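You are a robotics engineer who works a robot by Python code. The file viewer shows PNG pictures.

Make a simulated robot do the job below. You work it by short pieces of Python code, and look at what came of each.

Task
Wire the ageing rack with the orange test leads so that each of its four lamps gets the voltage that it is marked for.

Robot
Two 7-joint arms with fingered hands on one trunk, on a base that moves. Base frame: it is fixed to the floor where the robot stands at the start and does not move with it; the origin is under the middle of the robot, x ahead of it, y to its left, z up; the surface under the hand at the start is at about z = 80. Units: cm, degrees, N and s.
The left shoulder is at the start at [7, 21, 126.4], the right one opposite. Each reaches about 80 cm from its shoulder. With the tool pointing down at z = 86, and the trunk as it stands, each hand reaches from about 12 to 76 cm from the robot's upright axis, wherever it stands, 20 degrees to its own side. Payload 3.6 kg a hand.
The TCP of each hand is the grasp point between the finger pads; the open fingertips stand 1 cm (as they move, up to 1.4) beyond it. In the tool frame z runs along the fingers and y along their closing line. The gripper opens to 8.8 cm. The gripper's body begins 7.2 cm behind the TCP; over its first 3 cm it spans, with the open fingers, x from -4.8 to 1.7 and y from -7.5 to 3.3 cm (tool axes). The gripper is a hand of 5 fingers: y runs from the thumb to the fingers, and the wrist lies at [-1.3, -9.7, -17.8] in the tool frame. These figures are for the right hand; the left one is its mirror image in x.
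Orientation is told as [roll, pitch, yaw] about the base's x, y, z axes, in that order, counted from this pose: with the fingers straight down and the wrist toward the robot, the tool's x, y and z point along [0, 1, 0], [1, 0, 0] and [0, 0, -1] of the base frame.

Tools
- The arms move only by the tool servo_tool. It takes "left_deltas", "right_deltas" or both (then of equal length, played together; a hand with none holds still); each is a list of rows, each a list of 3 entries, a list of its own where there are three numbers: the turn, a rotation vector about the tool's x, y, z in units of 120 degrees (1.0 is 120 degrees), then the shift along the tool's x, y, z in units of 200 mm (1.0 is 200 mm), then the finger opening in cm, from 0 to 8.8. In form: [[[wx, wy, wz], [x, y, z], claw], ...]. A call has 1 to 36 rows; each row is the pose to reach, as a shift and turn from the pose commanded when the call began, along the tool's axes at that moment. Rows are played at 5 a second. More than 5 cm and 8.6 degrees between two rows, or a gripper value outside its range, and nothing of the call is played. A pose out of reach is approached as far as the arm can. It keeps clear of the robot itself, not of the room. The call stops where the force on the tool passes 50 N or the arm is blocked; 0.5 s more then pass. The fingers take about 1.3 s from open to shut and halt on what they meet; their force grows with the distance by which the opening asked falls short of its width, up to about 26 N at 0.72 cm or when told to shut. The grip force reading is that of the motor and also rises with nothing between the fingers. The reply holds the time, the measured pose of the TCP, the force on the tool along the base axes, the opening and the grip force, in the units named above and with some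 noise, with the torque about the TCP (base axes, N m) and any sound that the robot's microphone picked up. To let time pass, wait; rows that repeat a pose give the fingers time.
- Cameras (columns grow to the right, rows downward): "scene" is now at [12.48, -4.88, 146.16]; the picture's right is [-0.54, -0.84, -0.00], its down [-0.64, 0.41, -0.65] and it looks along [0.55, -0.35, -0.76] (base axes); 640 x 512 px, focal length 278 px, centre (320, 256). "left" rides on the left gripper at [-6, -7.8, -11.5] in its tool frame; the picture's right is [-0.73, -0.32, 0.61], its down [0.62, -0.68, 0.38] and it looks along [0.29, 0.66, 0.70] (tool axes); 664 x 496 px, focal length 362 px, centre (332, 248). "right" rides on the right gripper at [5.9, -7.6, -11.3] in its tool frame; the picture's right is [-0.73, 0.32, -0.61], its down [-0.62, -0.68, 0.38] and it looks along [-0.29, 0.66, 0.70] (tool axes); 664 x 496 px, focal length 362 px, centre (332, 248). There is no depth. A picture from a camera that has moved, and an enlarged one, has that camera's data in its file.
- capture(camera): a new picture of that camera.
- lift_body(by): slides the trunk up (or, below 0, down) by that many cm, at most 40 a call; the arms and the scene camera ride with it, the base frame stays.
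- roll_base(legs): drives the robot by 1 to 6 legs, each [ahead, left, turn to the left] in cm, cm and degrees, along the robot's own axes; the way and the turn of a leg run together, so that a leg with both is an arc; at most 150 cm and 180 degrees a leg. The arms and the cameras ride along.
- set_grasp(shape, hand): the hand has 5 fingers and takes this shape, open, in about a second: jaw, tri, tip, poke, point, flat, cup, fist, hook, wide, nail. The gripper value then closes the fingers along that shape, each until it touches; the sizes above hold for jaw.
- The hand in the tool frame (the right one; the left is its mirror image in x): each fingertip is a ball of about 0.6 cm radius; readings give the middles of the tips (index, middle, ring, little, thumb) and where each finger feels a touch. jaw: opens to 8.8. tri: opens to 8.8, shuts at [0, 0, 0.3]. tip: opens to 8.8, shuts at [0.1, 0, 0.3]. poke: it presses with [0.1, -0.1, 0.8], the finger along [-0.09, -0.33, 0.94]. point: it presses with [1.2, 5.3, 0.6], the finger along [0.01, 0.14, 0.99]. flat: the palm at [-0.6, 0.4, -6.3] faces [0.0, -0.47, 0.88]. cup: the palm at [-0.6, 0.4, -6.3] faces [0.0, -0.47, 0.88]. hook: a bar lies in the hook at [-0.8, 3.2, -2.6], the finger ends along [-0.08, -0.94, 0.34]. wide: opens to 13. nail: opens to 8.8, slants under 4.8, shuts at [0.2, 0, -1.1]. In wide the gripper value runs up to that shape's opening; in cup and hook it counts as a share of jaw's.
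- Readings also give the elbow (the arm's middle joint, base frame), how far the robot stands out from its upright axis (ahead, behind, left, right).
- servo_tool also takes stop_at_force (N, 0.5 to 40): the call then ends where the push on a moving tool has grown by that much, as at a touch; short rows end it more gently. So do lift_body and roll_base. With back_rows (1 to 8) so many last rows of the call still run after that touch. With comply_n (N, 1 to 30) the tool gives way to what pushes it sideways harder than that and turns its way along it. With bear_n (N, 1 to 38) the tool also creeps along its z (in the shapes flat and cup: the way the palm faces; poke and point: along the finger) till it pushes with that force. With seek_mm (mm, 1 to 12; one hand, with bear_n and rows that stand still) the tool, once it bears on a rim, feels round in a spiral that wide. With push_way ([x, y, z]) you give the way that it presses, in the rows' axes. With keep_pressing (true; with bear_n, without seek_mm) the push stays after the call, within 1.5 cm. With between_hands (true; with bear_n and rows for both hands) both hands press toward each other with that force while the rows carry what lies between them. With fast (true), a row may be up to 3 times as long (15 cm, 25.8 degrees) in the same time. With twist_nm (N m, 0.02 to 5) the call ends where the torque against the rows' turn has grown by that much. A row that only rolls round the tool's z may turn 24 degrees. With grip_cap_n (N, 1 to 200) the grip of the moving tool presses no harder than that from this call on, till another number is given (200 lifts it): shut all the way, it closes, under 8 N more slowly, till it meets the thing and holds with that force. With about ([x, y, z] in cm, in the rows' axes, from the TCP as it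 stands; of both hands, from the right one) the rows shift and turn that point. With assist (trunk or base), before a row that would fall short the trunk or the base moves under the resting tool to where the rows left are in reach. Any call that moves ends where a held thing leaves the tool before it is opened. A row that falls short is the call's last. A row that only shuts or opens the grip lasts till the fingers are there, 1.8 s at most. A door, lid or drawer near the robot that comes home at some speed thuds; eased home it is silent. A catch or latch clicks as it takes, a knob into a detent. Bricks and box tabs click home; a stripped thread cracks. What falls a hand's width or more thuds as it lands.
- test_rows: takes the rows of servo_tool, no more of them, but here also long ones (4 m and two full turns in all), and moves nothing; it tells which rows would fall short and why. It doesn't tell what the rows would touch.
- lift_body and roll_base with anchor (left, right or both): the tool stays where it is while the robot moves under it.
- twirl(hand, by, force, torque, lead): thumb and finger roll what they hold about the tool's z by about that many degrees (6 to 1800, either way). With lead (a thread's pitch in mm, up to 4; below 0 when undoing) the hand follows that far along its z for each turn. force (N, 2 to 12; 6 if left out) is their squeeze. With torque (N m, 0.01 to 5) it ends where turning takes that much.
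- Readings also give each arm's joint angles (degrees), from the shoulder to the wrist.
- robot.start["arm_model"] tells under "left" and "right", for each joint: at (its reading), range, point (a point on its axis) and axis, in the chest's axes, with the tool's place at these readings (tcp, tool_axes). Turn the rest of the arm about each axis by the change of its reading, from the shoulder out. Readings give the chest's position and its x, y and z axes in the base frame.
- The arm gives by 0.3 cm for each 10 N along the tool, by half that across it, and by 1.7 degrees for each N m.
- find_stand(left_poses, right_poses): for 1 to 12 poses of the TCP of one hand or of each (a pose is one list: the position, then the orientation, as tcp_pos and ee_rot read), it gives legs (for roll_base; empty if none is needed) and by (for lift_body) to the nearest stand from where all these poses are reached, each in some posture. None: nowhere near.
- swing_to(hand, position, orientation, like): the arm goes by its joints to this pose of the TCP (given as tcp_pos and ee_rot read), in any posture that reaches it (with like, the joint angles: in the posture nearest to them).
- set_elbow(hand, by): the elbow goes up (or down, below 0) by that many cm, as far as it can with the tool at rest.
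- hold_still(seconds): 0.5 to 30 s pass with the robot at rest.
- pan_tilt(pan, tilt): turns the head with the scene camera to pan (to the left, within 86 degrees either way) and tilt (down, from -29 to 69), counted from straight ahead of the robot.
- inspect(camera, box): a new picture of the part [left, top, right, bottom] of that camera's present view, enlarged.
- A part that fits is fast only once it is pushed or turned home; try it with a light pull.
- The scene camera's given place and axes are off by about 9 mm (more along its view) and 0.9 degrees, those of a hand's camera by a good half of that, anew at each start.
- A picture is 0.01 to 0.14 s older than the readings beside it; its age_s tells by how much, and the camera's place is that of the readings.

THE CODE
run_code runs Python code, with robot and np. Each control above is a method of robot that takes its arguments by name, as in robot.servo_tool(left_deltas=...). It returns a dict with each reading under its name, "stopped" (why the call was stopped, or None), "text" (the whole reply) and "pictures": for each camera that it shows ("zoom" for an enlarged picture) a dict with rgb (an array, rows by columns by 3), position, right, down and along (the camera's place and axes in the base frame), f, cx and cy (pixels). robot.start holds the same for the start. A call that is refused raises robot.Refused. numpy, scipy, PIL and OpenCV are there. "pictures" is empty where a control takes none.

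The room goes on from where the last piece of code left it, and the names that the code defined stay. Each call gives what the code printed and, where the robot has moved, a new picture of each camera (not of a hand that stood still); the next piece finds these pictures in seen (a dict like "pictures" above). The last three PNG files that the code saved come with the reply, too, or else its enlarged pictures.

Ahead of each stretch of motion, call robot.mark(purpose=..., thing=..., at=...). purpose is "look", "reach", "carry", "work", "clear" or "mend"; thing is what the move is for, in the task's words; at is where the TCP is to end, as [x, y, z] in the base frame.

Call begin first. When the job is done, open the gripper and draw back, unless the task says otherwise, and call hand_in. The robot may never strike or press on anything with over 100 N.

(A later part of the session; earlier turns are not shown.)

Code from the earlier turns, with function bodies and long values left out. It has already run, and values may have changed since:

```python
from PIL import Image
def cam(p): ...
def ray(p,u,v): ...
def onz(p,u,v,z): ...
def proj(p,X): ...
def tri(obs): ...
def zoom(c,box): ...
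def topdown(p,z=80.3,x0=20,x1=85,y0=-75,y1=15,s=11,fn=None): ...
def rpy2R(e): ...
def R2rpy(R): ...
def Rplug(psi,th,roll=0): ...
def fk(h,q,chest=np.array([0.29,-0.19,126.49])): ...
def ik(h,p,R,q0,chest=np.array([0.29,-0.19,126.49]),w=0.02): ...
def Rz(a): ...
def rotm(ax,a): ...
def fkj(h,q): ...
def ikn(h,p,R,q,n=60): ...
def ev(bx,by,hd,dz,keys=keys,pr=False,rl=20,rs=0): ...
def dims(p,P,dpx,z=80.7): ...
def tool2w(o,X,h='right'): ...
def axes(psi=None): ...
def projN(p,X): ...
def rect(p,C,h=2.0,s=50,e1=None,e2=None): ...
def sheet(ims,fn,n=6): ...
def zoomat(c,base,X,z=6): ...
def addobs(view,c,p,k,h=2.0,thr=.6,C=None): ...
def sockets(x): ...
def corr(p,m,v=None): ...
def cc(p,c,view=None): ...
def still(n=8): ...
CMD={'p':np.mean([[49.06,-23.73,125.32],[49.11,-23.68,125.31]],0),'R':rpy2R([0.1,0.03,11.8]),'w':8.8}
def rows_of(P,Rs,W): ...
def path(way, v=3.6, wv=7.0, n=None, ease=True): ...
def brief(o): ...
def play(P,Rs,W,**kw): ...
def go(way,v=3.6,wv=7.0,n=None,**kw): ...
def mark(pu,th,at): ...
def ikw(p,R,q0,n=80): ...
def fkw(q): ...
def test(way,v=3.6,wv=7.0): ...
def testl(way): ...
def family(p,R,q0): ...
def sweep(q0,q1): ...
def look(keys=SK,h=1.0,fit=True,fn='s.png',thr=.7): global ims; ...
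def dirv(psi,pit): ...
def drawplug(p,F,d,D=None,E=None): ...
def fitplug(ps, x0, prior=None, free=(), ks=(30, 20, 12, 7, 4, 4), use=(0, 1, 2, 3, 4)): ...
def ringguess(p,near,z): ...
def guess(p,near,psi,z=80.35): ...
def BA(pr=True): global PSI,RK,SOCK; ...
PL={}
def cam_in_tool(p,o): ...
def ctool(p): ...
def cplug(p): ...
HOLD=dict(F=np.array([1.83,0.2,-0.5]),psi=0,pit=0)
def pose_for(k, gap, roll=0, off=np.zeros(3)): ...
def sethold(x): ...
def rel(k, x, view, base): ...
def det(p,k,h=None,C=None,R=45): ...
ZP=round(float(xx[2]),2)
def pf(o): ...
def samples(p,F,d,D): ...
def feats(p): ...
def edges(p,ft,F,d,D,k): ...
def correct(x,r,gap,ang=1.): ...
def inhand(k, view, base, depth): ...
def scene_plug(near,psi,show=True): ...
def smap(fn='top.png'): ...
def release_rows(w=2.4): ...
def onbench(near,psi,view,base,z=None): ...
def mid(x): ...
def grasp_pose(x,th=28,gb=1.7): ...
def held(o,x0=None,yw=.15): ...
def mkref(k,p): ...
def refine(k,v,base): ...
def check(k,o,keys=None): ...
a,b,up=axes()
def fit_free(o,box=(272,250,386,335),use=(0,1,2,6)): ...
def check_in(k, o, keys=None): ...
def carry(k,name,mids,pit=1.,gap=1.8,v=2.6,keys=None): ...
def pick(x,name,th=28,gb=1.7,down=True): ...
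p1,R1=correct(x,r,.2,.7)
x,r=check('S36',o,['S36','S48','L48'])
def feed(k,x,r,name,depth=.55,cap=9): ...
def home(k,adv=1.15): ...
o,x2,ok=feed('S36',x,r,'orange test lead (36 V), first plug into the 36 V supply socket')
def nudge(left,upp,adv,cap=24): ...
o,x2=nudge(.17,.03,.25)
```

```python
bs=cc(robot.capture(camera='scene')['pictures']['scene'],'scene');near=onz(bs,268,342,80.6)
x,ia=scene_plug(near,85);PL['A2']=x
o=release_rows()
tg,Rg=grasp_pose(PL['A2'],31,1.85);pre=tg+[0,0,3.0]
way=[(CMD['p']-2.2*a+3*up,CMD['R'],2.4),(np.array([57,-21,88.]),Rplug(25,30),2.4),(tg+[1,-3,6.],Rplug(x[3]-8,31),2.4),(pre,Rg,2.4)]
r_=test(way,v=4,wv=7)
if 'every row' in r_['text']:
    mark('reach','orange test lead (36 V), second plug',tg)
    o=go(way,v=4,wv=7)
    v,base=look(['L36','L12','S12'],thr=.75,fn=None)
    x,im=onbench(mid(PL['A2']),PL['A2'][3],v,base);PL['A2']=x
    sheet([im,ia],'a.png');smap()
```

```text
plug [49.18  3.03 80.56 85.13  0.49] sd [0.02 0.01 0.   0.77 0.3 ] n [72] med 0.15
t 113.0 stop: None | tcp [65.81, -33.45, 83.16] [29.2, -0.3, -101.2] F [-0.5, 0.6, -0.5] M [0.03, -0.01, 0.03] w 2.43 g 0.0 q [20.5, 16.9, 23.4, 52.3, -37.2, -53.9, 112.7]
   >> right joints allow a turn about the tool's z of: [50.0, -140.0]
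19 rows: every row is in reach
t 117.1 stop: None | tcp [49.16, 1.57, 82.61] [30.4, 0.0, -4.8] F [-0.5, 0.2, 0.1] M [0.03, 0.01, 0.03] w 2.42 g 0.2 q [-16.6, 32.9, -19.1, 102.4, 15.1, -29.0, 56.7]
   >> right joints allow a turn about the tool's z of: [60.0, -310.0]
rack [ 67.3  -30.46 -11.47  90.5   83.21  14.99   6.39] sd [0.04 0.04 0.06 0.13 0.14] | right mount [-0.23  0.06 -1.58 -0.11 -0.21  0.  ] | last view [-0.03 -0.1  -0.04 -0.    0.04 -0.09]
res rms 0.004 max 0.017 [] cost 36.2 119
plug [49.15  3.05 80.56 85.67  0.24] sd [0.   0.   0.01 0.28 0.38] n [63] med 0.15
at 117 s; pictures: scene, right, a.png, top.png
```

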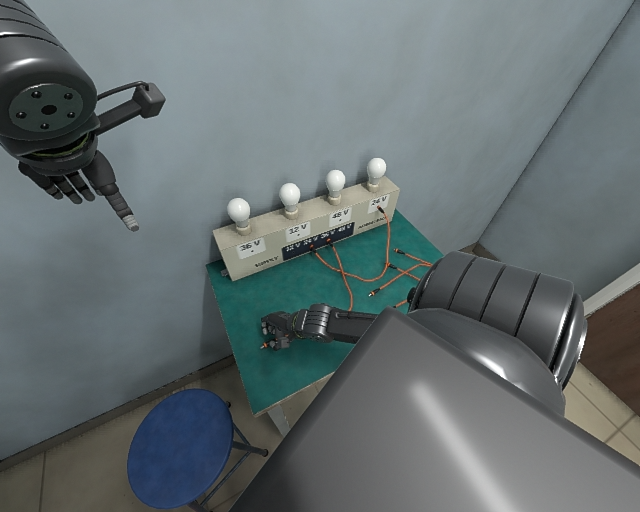

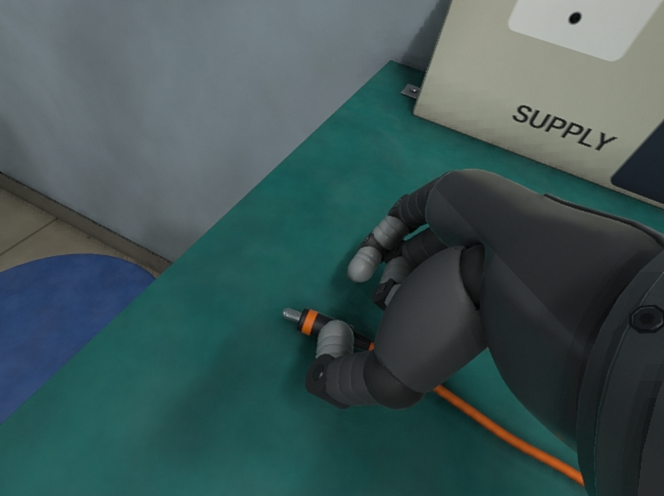

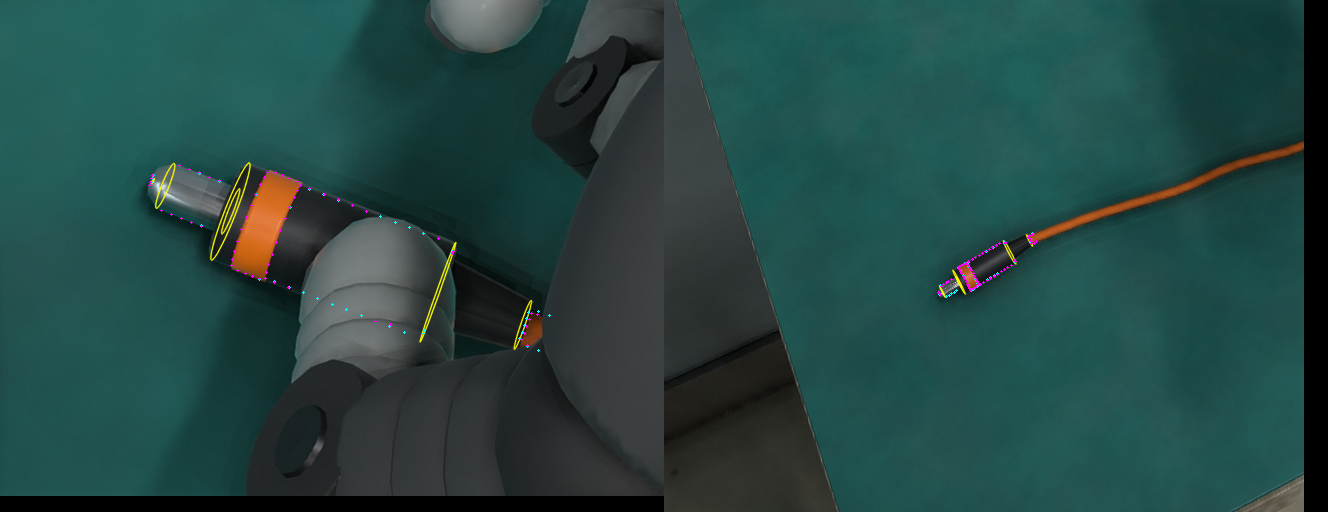

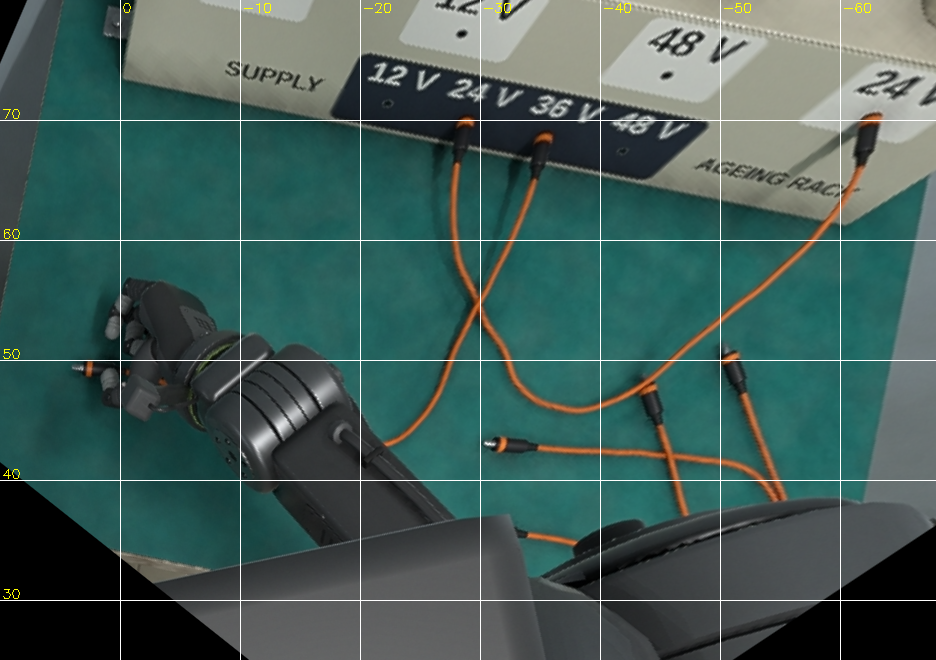

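```python
def pick(x,name,th=28,gb=1.7):
    tg,Rg=grasp_pose(x,th,gb);tg[2]-=.05;mark('reach',name,tg)
    h0=CMD['p'][2]-tg[2];hs=[h for h in(2.2,1.2,.6,.3,.1) if h<h0-.4]
    o=play([tg+[0,0,h] for h in hs],[Rg]*len(hs),[2.3]*len(hs),stop_at_force=12);pf(o)
    t=o.get('right_touch') or [None]*5
    if (o['stopped'] and o['right_tcp_pos'][2]>tg[2]+.4) or any(t[1:4]): return o,False
    o=play([tg,tg,tg],[Rg]*3,[2.2,0,0],grip_cap_n=10) if False else play([tg,tg],[Rg]*2,[0,0],grip_cap_n=10)
    pf(o);t=o.get('right_touch')
    if not(t and t[0] and t[4]): return o,False
    x,im,z=held(o);Image.fromarray(im).save('b.png')
    return o,bool(x[2]-(x[0]+.3)*np.tan(np.radians(x[4]))>.88)
def carry(k,name,mids,pit=1.,gap=1.8,v=2.4,keys=None,first=None):
    tg=CMD['p'].copy();Rg=CMD['R'];a,b,up=axes()
    HOLD.update(F=np.array([1.52,.33,1.0]),psi=1.5,pit=pit)
    p1,R1=pose_for(k,gap)
    way=(first or [(tg+[0,0,1.3],Rg,0)])+[(np.array(p,float),R,0) for p,R in mids]+[(p1,R1,0)]
    P,Rs,W=path(way,v=v,wv=6.);P=[tg+[0,0,.3]]+list(P);Rs=[Rg]+list(Rs)
    t=robot.test_rows(right_deltas=rows_of(P+[p1+(gap+1.5)*a],Rs+[R1],[0]*(len(P)+1)))['text'].split('\n')[0];print(len(P),t)
    if 'every row' not in t: return None,None,None
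    mark('carry',name,p1)
    o=play(P,Rs,[0]*len(P),grip_cap_n=10)
    return (o,)+check(k,o,keys)
o,ok=pick(PL['A2'],'orange test lead (36 V), second plug',31,1.85)
if ok:
    o,x,r=carry('L36','orange test lead (36 V), second plug',[([51.5,0,84.],Rplug(72,31)),([60.5,-6,88.],Rplug(20,29))],pit=2.,keys=['L36','L12'])
```

```text
t 119.0 stop: None | tcp [49.23, 1.64, 79.71] [30.6, 0.1, -4.3] F [-0.1, -0.1, 1.2] M [0.05, 0.05, 0.02] w 2.35 g 0.0 q [-14.5, 31.6, -21.5, 95.3, 15.8, -23.8, 55.0]
   >> right joints allow a turn about the tool's z of: [70.0, -310.0]
tips [array([-0.35, -1.71,  1.14]), array([-0.46,  1.8 ,  0.95])] touch [(4, array([-0.45,  1.97,  0.34]))]
t 120.0 stop: None | tcp [49.27, 1.64, 79.71] [30.6, 0.1, -4.3] F [0.2, -0.3, 2.6] M [-0.01, 0.0, -0.01] w 0.77 g 5.8 q [-14.4, 31.6, -21.5, 95.1, 15.9, -23.7, 54.9]
   >> right joints allow a turn about the tool's z of: [70.0, -310.0]
tips [array([-0.21, -0.8 ,  1.05]), array([-0.43,  1.32,  1.04])] touch [(0, array([-0.27, -0.65,  0.76])), (4, array([-0.36,  0.83,  0.66]))]
plug [ 1.65  0.06  0.83 -4.24 -2.82] sd [0.01 0.02 0.03 0.39 0.59] n [61] med 0.24
plug [ 1.65  0.09  0.88 -3.97 -2.39] sd [0.   0.01 0.02 0.22 0.29] n [60] med 0.26
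tips [array([-0.21, -0.8 ,  1.05]), array([-0.43,  1.32,  1.04])] touch [(0, array([-0.27, -0.65,  0.76])), (4, array([-0.36,  0.83,  0.66]))]
centre at pinch: left 0.23 up 0.96
23 every row is in reach
t 125.0 stop: None | tcp [67.52, -7.72, 89.54] [25.9, -0.3, -102.6] F [0.0, -0.3, -0.7] M [-0.03, -0.04, -0.01] w 0.49 g 4.2 q [26.1, -8.9, 13.0, 67.2, -56.9, -81.2, 117.9]
   >> right joints allow a turn about the tool's z of: [20.0, -150.0]
rack [ 67.29 -30.46 -11.48  90.5   83.21  14.99   6.39] sd [0.04 0.04 0.06 0.13 0.14] | right mount [-0.23  0.06 -1.57 -0.12 -0.21  0.01] | last view [-0.01  0.12 -0.03  0.01  0.01  0.04]
res rms 0.004 max 0.015 [] cost 38.0 121
view offset [-0.01  0.12 -0.03  0.01  0.01  0.04] -> [-0.07  0.12 -0.01  0.02 -0.05  0.07] corr 0.97
plug [1.68 0.33 0.93 4.69 5.71] sd [0.   0.02 0.03 0.38 0.55] n [62] med 0.2
plug [1.67 0.43 1.08 5.03 6.07] sd [0.01 0.02 0.03 0.38 0.57] n [58] med 0.4
tips [array([-0.18, -0.77,  1.05]), array([-0.38,  1.18,  1.2 ])] touch [(0, array([-0.31, -0.3 ,  1.01])), (4, array([-0.41,  0.81,  1.06]))]
centre at pinch: left 0.26 up 0.87
L36 gap,left,up,yaw,pitch [1.8  0.33 0.12 3.81 3.74]
at 125 s; pictures: scene, right, b.png, a.png
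```

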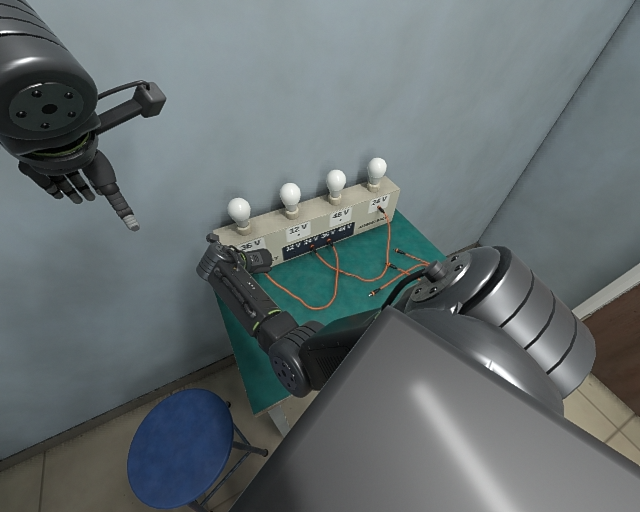

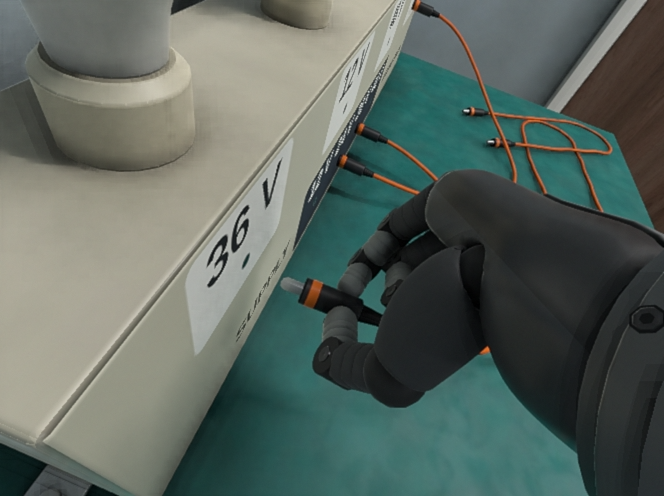

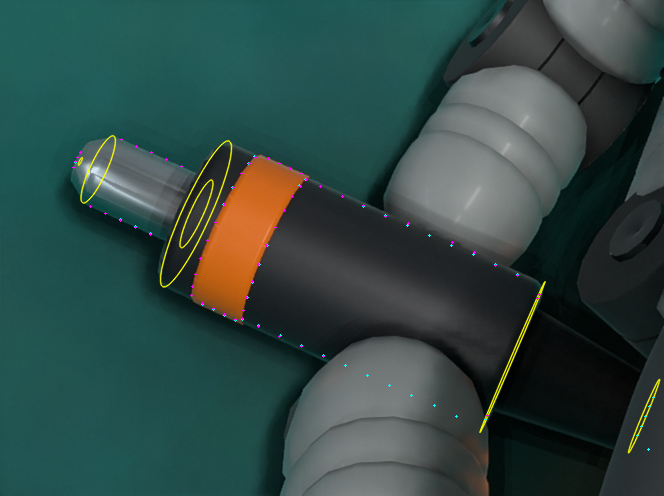

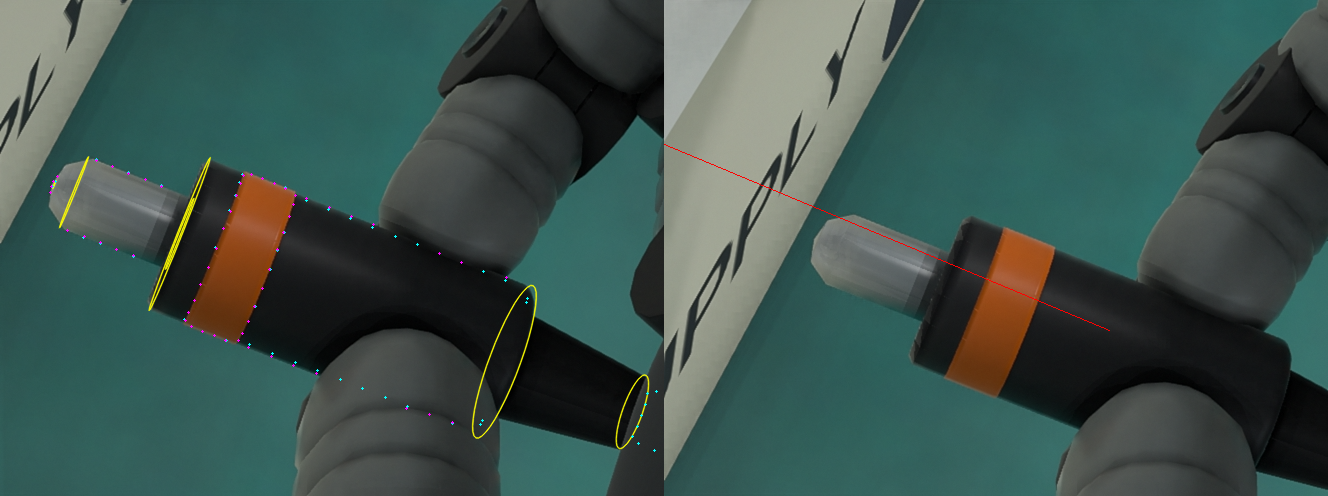

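```python
r[1:3]*=.85
p1,R1=correct(x,r,.25,.7)
testl([(p1,R1,0),(p1+1.9*a,R1,0)])
o=go([(p1,R1,0)],v=.8,grip_cap_n=14)
x,r=check('L36',o,['L36','L12'])
```

```text
every row is in reach
t 126.5 stop: None | tcp [69.01, -8.19, 89.55] [23.4, -0.3, -105.4] F [-0.9, -0.7, -0.7] M [-0.04, -0.01, -0.02] w 0.47 g 6.7 q [32.4, -9.2, 17.9, 58.8, -59.8, -81.3, 119.1]
   >> right joints allow a turn about the tool's z of: [80.0, -150.0]
rack [ 67.3  -30.47 -11.5   90.48  83.19  14.99   6.39] sd [0.04 0.03 0.06 0.13 0.13] | right mount [-0.24  0.07 -1.55 -0.12 -0.2   0.02] | last view [-0.07 -0.02 -0.1   0.08  0.01  0.04]
res rms 0.004 max 0.016 [] cost 40.1 123
view offset [-0.07 -0.02 -0.1   0.08  0.01  0.04] -> [-0.14 -0.02 -0.11  0.04 -0.07  0.12] corr 0.86
plug [1.68 0.42 1.04 3.89 5.28] sd [0.01 0.02 0.03 0.42 0.62] n [63] med 0.38
plug [1.66 0.43 1.05 3.01 3.84] sd [0.01 0.02 0.03 0.3  0.45] n [58] med 0.23
tips [array([-0.24, -0.58,  1.04]), array([-0.3 ,  1.28,  1.08])] touch [(0, array([-0.19, -0.23,  0.89])), (4, array([-0.33,  0.81,  0.94]))]
centre at pinch: left 0.32 up 0.91
L36 gap,left,up,yaw,pitch [ 0.34  0.05  0.01 -0.92 -0.91]
at 126 s; pictures: scene, right, a.png
```

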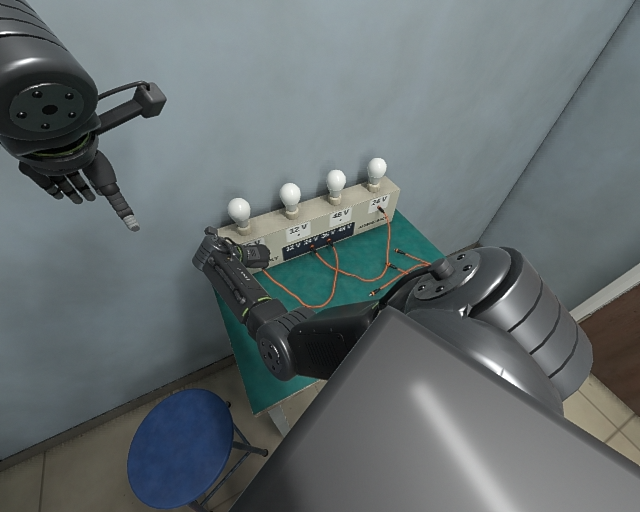

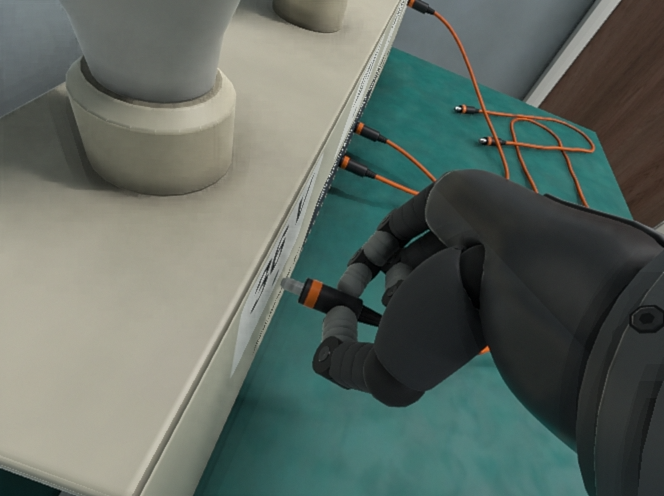

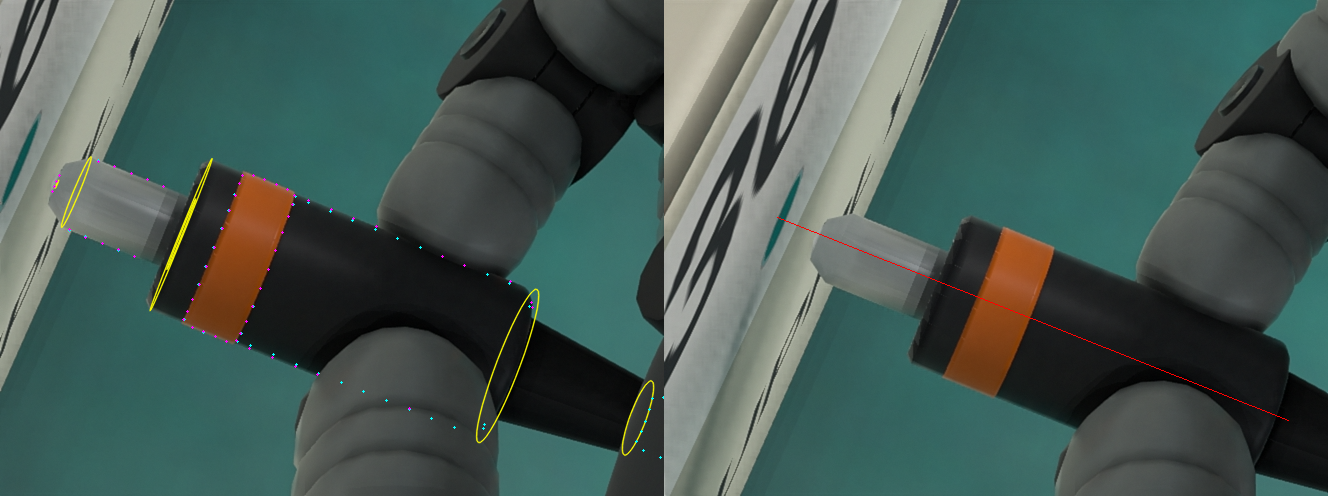

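```python
def insert(k,x,r,name,d1=.95,d2=.85):
    r=r.copy();r[1:3]*=.85;a,b,up=axes()
    p1,R1=correct(x,r,0,.5);mark('work',name,p1+1.2*a)
    ds=[-.12,.04,.22,.44,.68,d1];ds=[d for d in ds if d>-r[0]+.03]
    o=play([p1+d*a+b*.08*max(0,d-.3) for d in ds],[R1]*len(ds),[0]*len(ds),grip_cap_n=16,stop_at_force=16)
    z=zoom('right',[272,250,386,335]);Image.fromarray(z['rgb']).save('b.png');pf(o)
    t=o.get('right_touch');F=np.array(o['right_force'])
    if o['stopped'] or not(t and t[0] and t[4]) or F@a>-4: print('pause');return o,None
    p0=CMD['p'].copy();ds=np.linspace(0,d2,5)[1:]
    o=play([p0+d*a+b*.1*d/d2 for d in ds],[R1]*len(ds),[0]*len(ds),grip_cap_n=23,stop_at_force=16)
    x2,im,z=fit_free(o);pf(o);Image.fromarray(im).save('a.png');F=np.array(o['right_force']);print('force along, left, up',F@a,F@b,F[2])
    return o,x2
r[1:3]=[.08,-.02]
o,x2=insert('L36',x,r,'orange test lead (36 V), second plug into the 36 V lamp socket')
```

```text
t 128.3 stop: None | tcp [69.91, -8.28, 89.48] [23.8, -0.5, -104.8] F [-8.9, 1.6, 0.2] M [-0.04, -0.08, 0.03] w 0.48 g 15.9 q [34.5, -6.9, 15.7, 54.2, -57.8, -80.8, 121.2]
   >> right joints allow a turn about the tool's z of: [60.0, -150.0]
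tips [array([-0.25, -0.68,  1.01]), array([-0.4 ,  1.23,  1.15])] touch [(0, array([-0.22, -0.32,  0.72])), (4, array([-0.25,  0.8 ,  0.88]))]
t 129.5 stop: None | tcp [70.54, -8.41, 89.58] [23.8, -0.5, -104.9] F [-15.7, 3.1, 1.2] M [-0.04, -0.1, 0.01] w 0.38 g 23.1 q [36.2, -5.3, 13.6, 50.8, -55.8, -81.1, 123.0]
   >> right joints allow a turn about the tool's z of: [40.0, -150.0]
   >> heard: snap
plug [1.33 0.33 1.1  3.76 5.35] sd [0.01 0.03 0.05 0.51 0.68] n [48] med 0.53
plug [1.32 0.32 1.08 3.15 3.65] sd [0.   0.03 0.05 0.4  0.64] n [47] med 0.44
tips [array([-0.25, -0.68,  1.01]), array([-0.5 ,  1.14,  1.07])] touch [(0, array([-0.24, -0.44,  0.78])), (4, array([-0.26,  0.66,  0.87]))]
force along, left, up -16.00286230010226 -0.0916417152054366 1.2
at 129 s; pictures: scene, right, b.png, a.png
```

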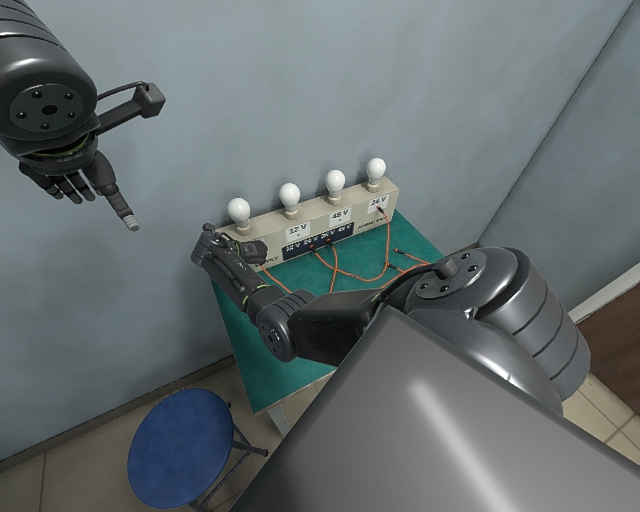

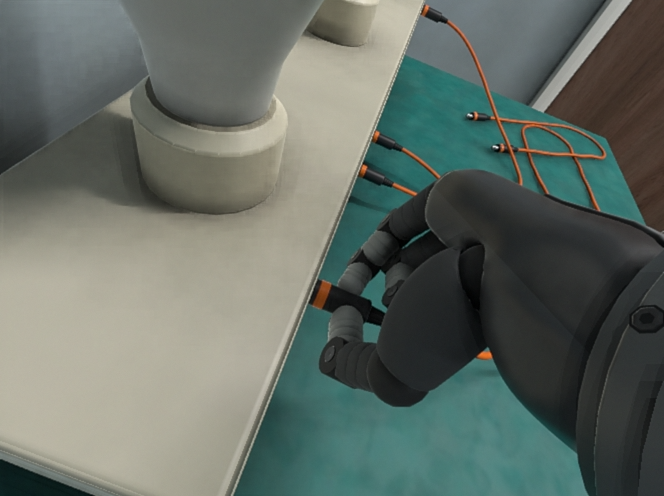

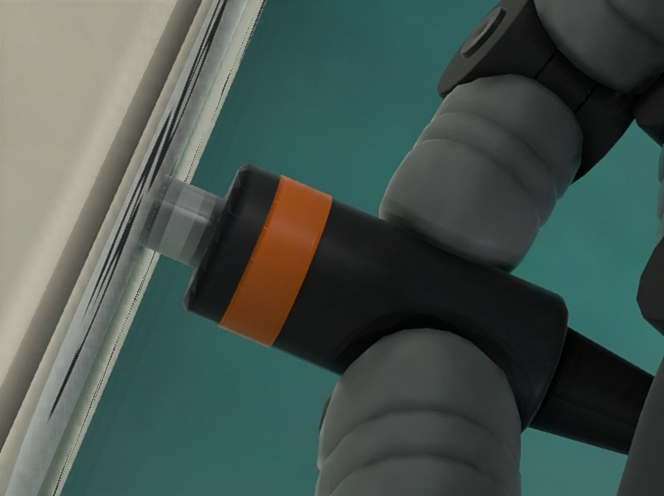

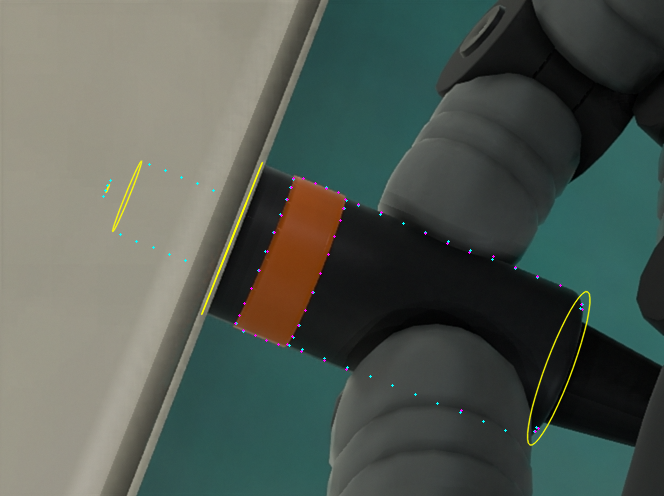

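```python
x,i1=scene_plug([49.6,-50.9,80.56],18);PL['D2']=x
x,i2=scene_plug([47.0,-43.9,80.56],15);PL['D1']=x
sheet([i1,i2],'a.png')
o=release_rows()
tg,Rg=grasp_pose(PL['D2'],30,1.8);pre=tg+[0,0,3.0]
w0=(CMD['p']-2.6*a+2.8*up-.6*b,Rplug(-10,28),2.4)
way=[w0,(np.array([57,-21,94.]),Rplug(5,30),2.4),(np.array([47.5,-42,92.]),Rplug(16,30),2.4),(pre+[-1,1,2.5],Rg,2.4),(pre,Rg,2.4)]
test(way,v=4);test(way+[(tg,Rg,2.4)],v=4)
```

```text
plug [ 50.36 -50.44  80.56  21.16   0.5 ] sd [0.02 0.04 0.   1.33 0.3 ] n [76] med 0.15
plug [ 50.36 -50.43  80.56  21.35   0.5 ] sd [0.02 0.04 0.   1.32 0.3 ] n [75] med 0.17
t 131.4 stop: None | tcp [70.4, -8.5, 90.43] [23.8, -0.4, -104.8] F [-0.1, -0.1, -0.4] M [0.0, 0.0, -0.03] w 2.45 g 0.0 q [35.4, -8.1, 18.0, 55.3, -59.8, -80.7, 119.3]
   >> right joints allow a turn about the tool's z of: [70.0, -150.0]
19 rows: every row is in reach
20 rows: every row is in reach
at 131 s; pictures: scene, right, a.png
```

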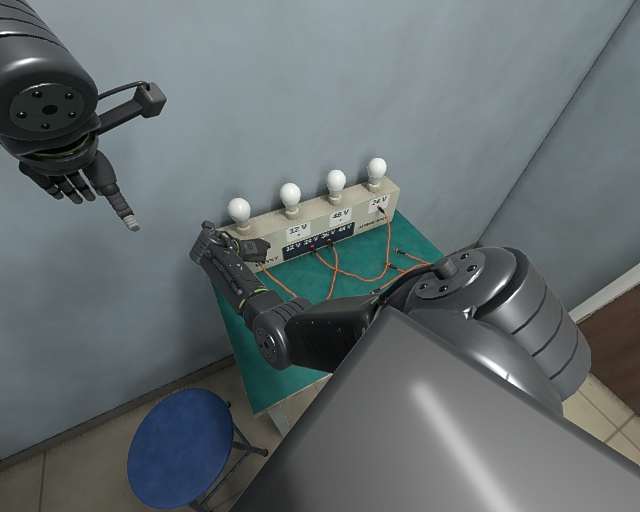

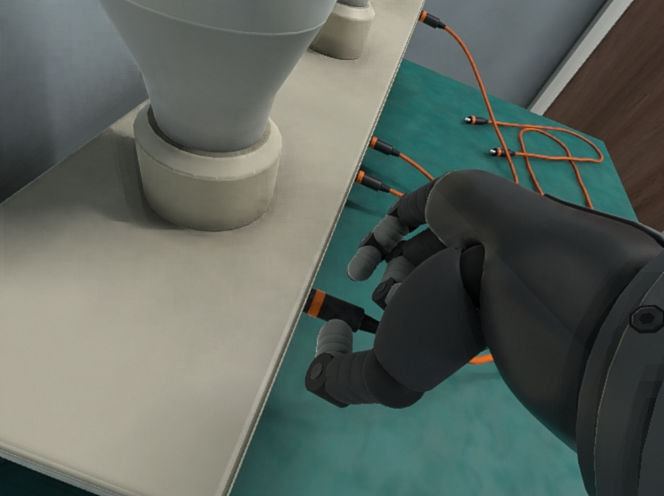

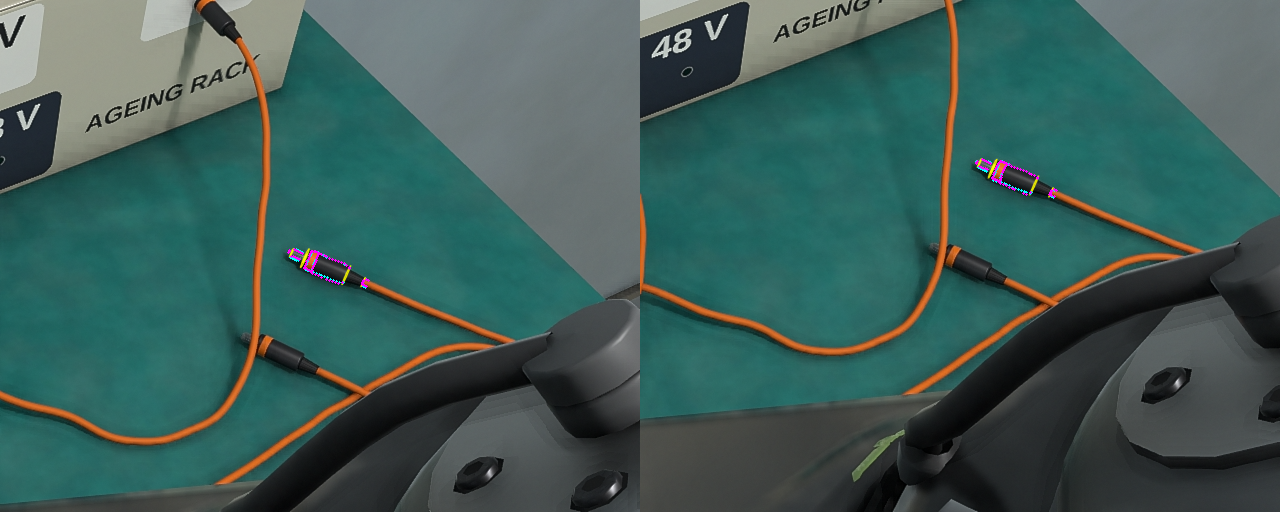

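```python
bs=cc(robot.capture(camera='scene')['pictures']['scene'],'scene');p=cc(zoomat('scene',bs,[47.0,-43.9,80.56],6),'scene')
X1=onz(p,313,250,80.9);X2=onz(p,365,281,80.56);ps_=np.degrees(np.arctan2(*(X1-X2)[1::-1]));print(X1,X2,ps_)
x,im=fitplug([p],np.r_[X2+3.53*dirv(ps_,0),ps_,0],prior=lambda y:[(y[2]-ZP)/.005,(y[4]-.5)/.3],use=(0,1,2,3,4),ks=(8,5,4,3));PL['D1']=x
tg,Rg=grasp_pose(PL['D1'],26,1.8);pre=tg+[0,0,3.2]-1.2*dirv(x[3],0)
way=[w0,(np.array([57,-21,94.]),Rplug(3,28),2.4),(pre+[0,3,4.5],Rg,2.4),(pre,Rg,2.4)]
r_=test(way,v=4)
if 'every row' in r_['text'] and abs(x[0]-48)<1.5:
    mark('reach','orange test lead (48 V), first plug',tg)
    o=go(way,v=4,wv=7)
    v,base=look(['L24','L48','S48'],thr=.8,fn=None)
    p=cc(zoomat('right',cc(base,'right',v),mid(x),4.5),'right',v)
    x,im2=fitplug([p],x,prior=lambda y:[(y[2]-ZP)/.005,(y[4]-.4)/.3],use=range(8),ks=(25,15,8,4,4));PL['D1']=x
    sheet(im+im2,'a.png')
```

```text
[ 47.7  -43.76  80.9 ] [ 44.6  -44.64  80.56] 15.868190538741544
plug [ 47.78 -43.64  80.56  18.8    0.5 ] sd [0.02 0.03 0.01 1.19 0.3 ] n [71] med 0.15
17 rows: every row is in reach
t 135.2 stop: None | tcp [45.45, -44.55, 82.99] [25.9, -0.3, -71.1] F [-0.4, -0.5, 0.3] M [-0.01, 0.03, -0.01] w 2.44 g 0.1 q [-27.9, 28.9, 35.5, 77.7, 20.9, -30.7, 65.9]
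   >> right joints allow a turn about the tool's z of: [70.0, -80.0]
rack [ 67.3  -30.47 -11.5   90.48  83.19  14.99   6.39] sd [0.04 0.03 0.06 0.13 0.13] | right mount [-0.24  0.07 -1.55 -0.12 -0.2   0.02] | last view [-0.07 -0.02 -0.1   0.08  0.01  0.04]
res rms 0.004 max 0.016 [] cost 40.1 123
plug [ 47.63 -43.65  80.56  17.91  -0.62] sd [0.01 0.01 0.01 0.33 0.54] n [59] med 0.16
at 135 s; pictures: scene, right, a.png
```

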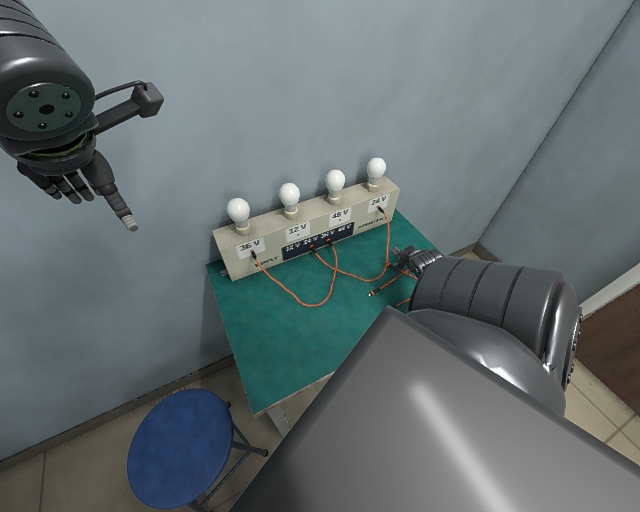

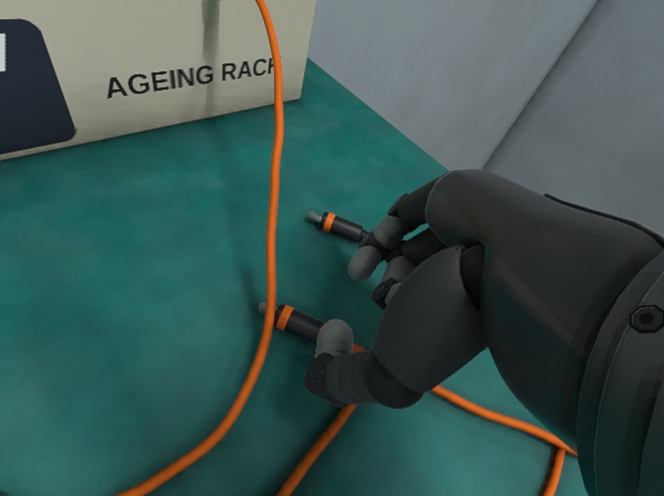

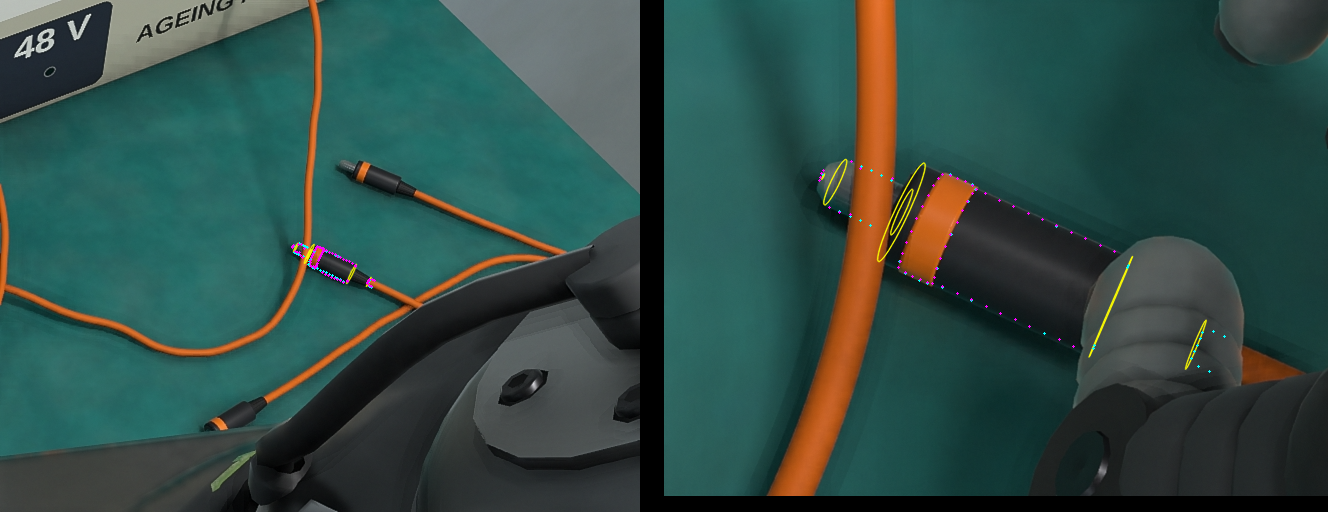

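```python
_held=held
def held(o,x0=None,yw=.15):
    try: 
        x,im,z=_held(o,x0,yw)
        if abs(x[1]-.25)<.5 and abs(x[2]-.95)<.5: return x,im,z
    except Exception as e: print('guess failed',e)
    return _held(o,np.array([1.55,.2,.95,0,0.]),yw)
PL['D1'][:2]=[47.68,-43.65];PL['D1'][3]=18.2
o,ok=pick(PL['D1'],'orange test lead (48 V), first plug',26,1.8)
print(ok)
```

```text
t 137.3 stop: None | tcp [46.5, -44.08, 79.79] [25.9, -0.2, -71.8] F [-0.7, 1.0, -1.0] M [-0.03, 0.01, -0.03] w 2.37 g 0.0 q [-21.6, 28.2, 32.9, 68.9, 18.2, -26.3, 65.0]
   >> right joints allow a turn about the tool's z of: [100.0, -60.0]
tips [array([-0.42, -1.78,  0.99]), array([-0.26,  1.85,  1.06])] touch []
t 139.3 stop: None | tcp [46.53, -44.3, 79.65] [25.8, -0.2, -71.8] F [-0.1, -0.4, -0.4] M [0.01, 0.0, 0.03] w 0.58 g 4.2 q [-21.4, 28.2, 32.8, 68.5, 18.2, -26.1, 64.9]
   >> right joints allow a turn about the tool's z of: [100.0, -60.0]
tips [array([-0.17, -0.72,  1.05]), array([-0.4 ,  1.32,  1.15])] touch [(0, array([-0.22, -0.32,  0.96])), (4, array([-0.32,  0.83,  1.09]))]
guess failed min() iterable argument is empty
plug [1.39 0.36 0.99 4.23 1.41] sd [0.01 0.02 0.04 0.49 0.81] n [57] med 0.57
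plug [1.38 0.38 1.02 3.97 1.  ] sd [0.   0.02 0.03 0.29 0.39] n [54] med 0.58
tips [array([-0.17, -0.72,  1.05]), array([-0.4 ,  1.32,  1.15])] touch [(0, array([-0.22, -0.32,  0.96])), (4, array([-0.32,  0.83,  1.09]))]
centre at pinch: left 0.26 up 0.99
True
at 139 s; pictures: scene, right, b.png
```

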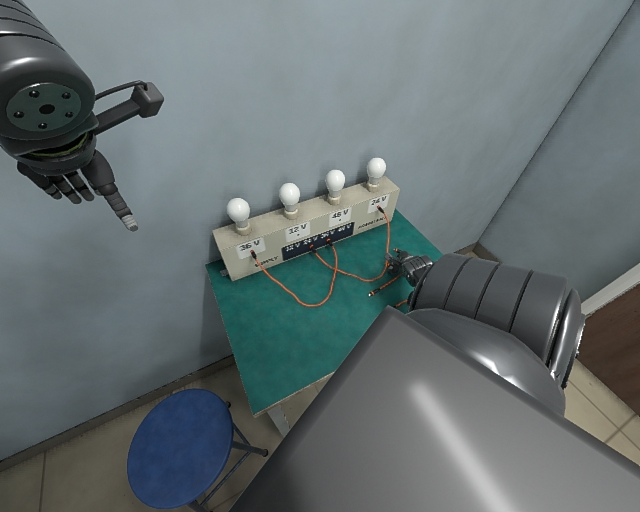

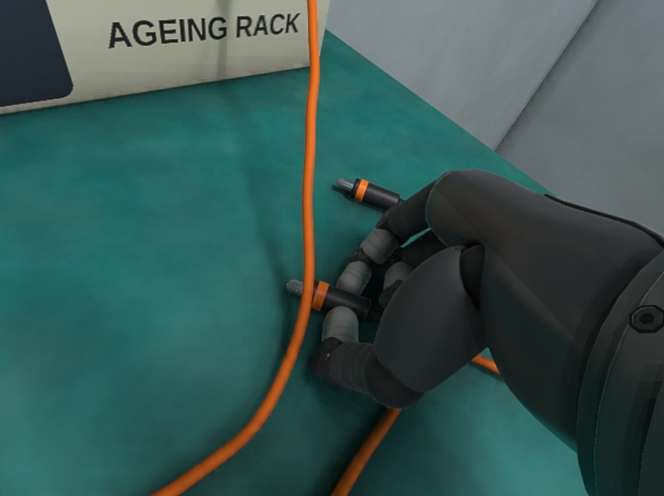

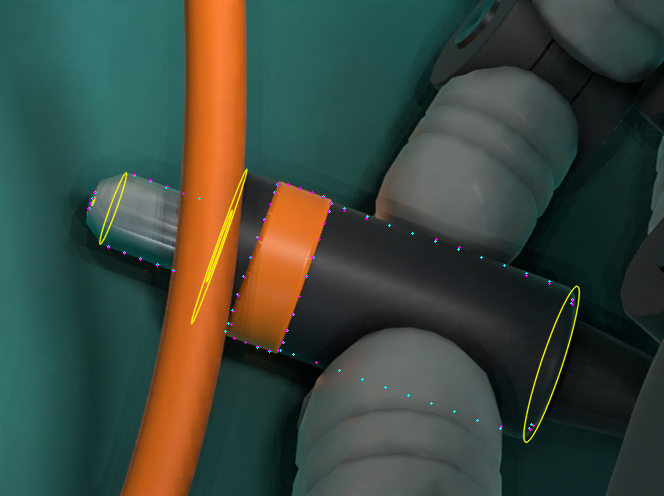

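```python
tg=CMD['p'].copy();Rg=CMD['R'];d=dirv(18.2,0)
def carry(k,name,mids,pit=1.,gap=1.8,v=2.4,keys=None,first=None,F=(1.52,.33,1.0),psi=1.5,cap=12):
    tg=CMD['p'].copy();Rg=CMD['R'];a,b,up=axes()
    HOLD.update(F=np.array(F),psi=psi,pit=pit)
    p1,R1=pose_for(k,gap);p1=p1-.15*b-.08*up
    way=(first or [(tg+[0,0,1.3],Rg,0)])+[(np.array(p,float),R,0) for p,R in mids]+[(p1,R1,0)]
    P,Rs,W=path(way,v=v,wv=6.);P=[tg+[0,0,.25]]+list(P);Rs=[Rg]+list(Rs)
    t=robot.test_rows(right_deltas=rows_of(P+[p1+(gap+1.8)*a],Rs+[R1],[0]*(len(P)+1)))['text'].split('\n')[0];print(len(P),t)
    if 'every row' not in t: return None,None,None
    mark('carry',name,p1)
    o=play(P,Rs,[0]*len(P),grip_cap_n=cap)
    return (o,)+check(k,o,keys)
o,x,r=carry('S48','orange test lead (48 V), first plug',[([45,-43.6,84.5],Rplug(14,26)),([52.5,-40.3,86.],Rplug(0,26)),([59.3,-39.2,84.2],Rplug(-11,26))],
  first=[(tg-1.9*d+[0,0,.55],Rg,0),(tg-2.4*d+[0,0,2.],Rg,0)],F=(1.38,.33,1.0),pit=2.,v=2.,keys=['S48','L48'])
```

```text
18 every row is in reach
t 143.4 stop: None | tcp [61.41, -39.28, 82.2] [25.9, -0.2, -102.8] F [-0.7, 0.0, 0.5] M [0.02, -0.01, 0.0] w 0.48 g 5.4 q [16.6, 20.1, 30.6, 52.8, -32.8, -51.9, 104.9]
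   >> right joints allow a turn about the tool's z of: [40.0, -120.0]
rack [ 67.3  -30.46 -11.48  90.47  83.18  14.99   6.39] sd [0.04 0.03 0.06 0.13 0.13] | right mount [-0.23  0.08 -1.54 -0.12 -0.21  0.01] | last view [-0.12 -0.06 -0.01 -0.01 -0.02 -0.01]
res rms 0.004 max 0.015 [] cost 42.1 125
plug [1.42 0.29 0.86 3.85 5.62] sd [0.   0.02 0.03 0.39 0.56] n [63] med 0.26
plug [1.4  0.38 0.99 2.63 3.34] sd [0.   0.01 0.02 0.23 0.31] n [62] med 0.5
tips [array([-0.17, -0.72,  1.05]), array([-0.34,  1.15,  1.07])] touch [(0, array([-0.23, -0.32,  1.03])), (4, array([-0.37,  0.84,  1.02]))]
centre at pinch: left 0.3 up 0.89
S48 gap,left,up,yaw,pitch [1.77 0.17 0.14 1.35 1.12]
at 144 s; pictures: scene, right, a.png
```

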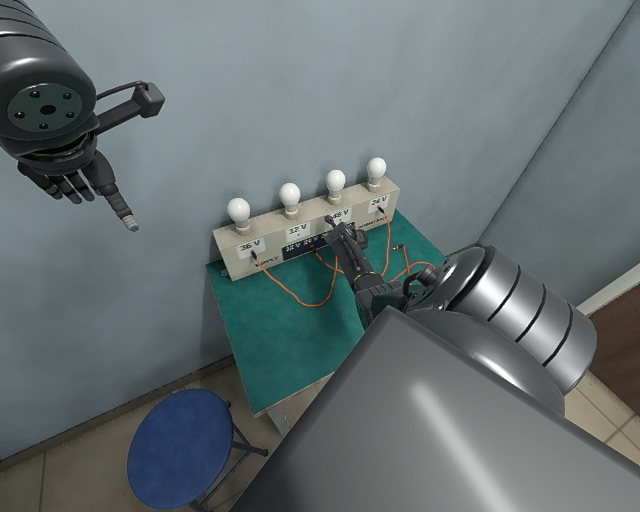

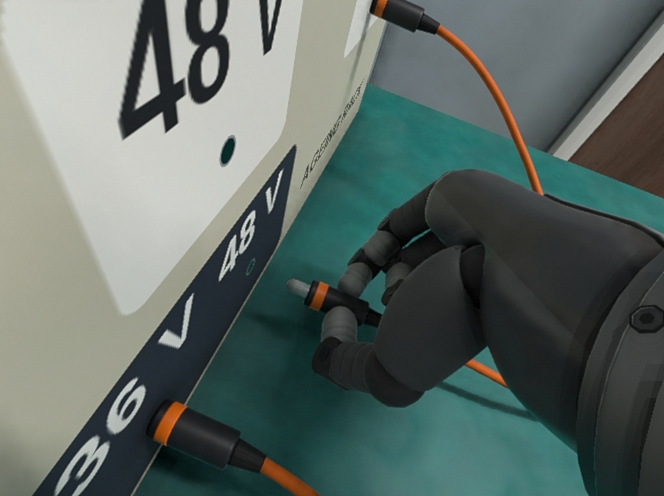

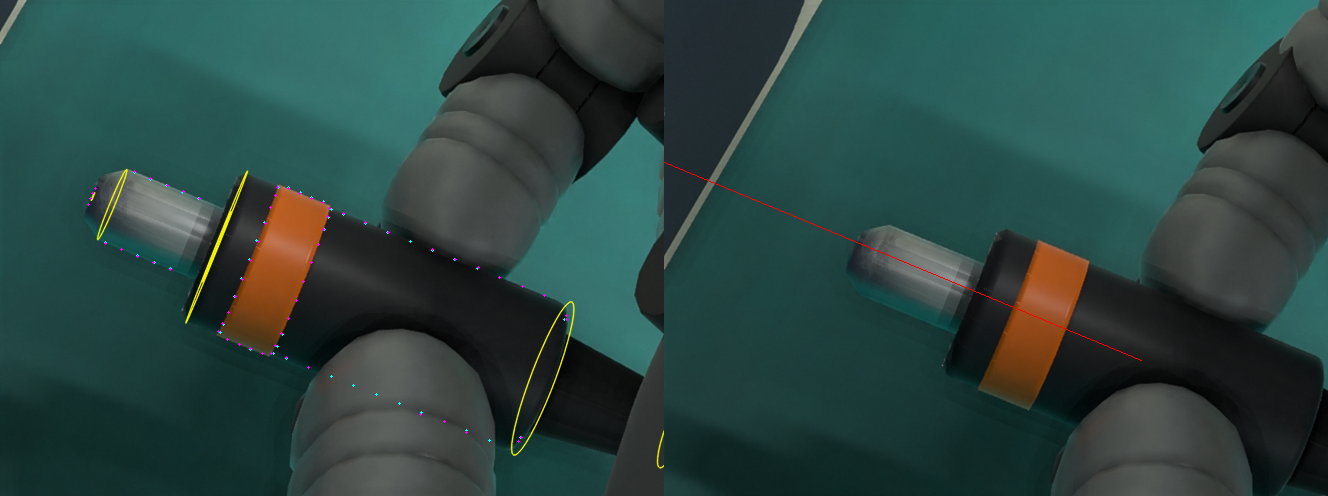

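```python
def mouth(k,x,r,keys):
    r=r.copy();r[1:3]*=.8
    p1,R1=correct(x,r,.25,.6)
    o=go([(p1,R1,0)],v=.8,grip_cap_n=14)
    return (o,)+check(k,o,keys)
o,x,r=mouth('S48',x,r,['S48','L48'])
```

```text
t 144.7 stop: None | tcp [62.88, -39.87, 82.13] [25.2, -0.4, -103.3] F [0.8, -0.4, -0.1] M [0.0, -0.05, -0.01] w 0.56 g 6.7 q [21.8, 22.1, 29.3, 44.3, -35.2, -50.2, 107.2]
   >> right joints allow a turn about the tool's z of: [30.0, -110.0]
rack [ 67.3  -30.46 -11.49  90.48  83.19  14.99   6.39] sd [0.04 0.03 0.06 0.13 0.13] | right mount [-0.23  0.07 -1.55 -0.12 -0.21  0.02] | last view [ 0.05  0.01 -0.01  0.   -0.01  0.01]
res rms 0.004 max 0.015 [] cost 42.5 126
plug [1.43 0.31 0.96 2.49 5.4 ] sd [0.   0.02 0.03 0.4  0.57] n [61] med 0.33
plug [1.41 0.41 1.11 2.01 4.28] sd [0.   0.02 0.03 0.25 0.35] n [60] med 0.5
tips [array([-0.23, -0.72,  1.19]), array([-0.45,  1.3 ,  1.2 ])] touch [(0, array([-0.34, -0.31,  0.93])), (4, array([-0.34,  0.83,  0.98]))]
centre at pinch: left 0.35 up 0.98
S48 gap,left,up,yaw,pitch [ 0.18 -0.14 -0.11  0.05  1.21]
at 145 s; pictures: scene, right, a.png
```

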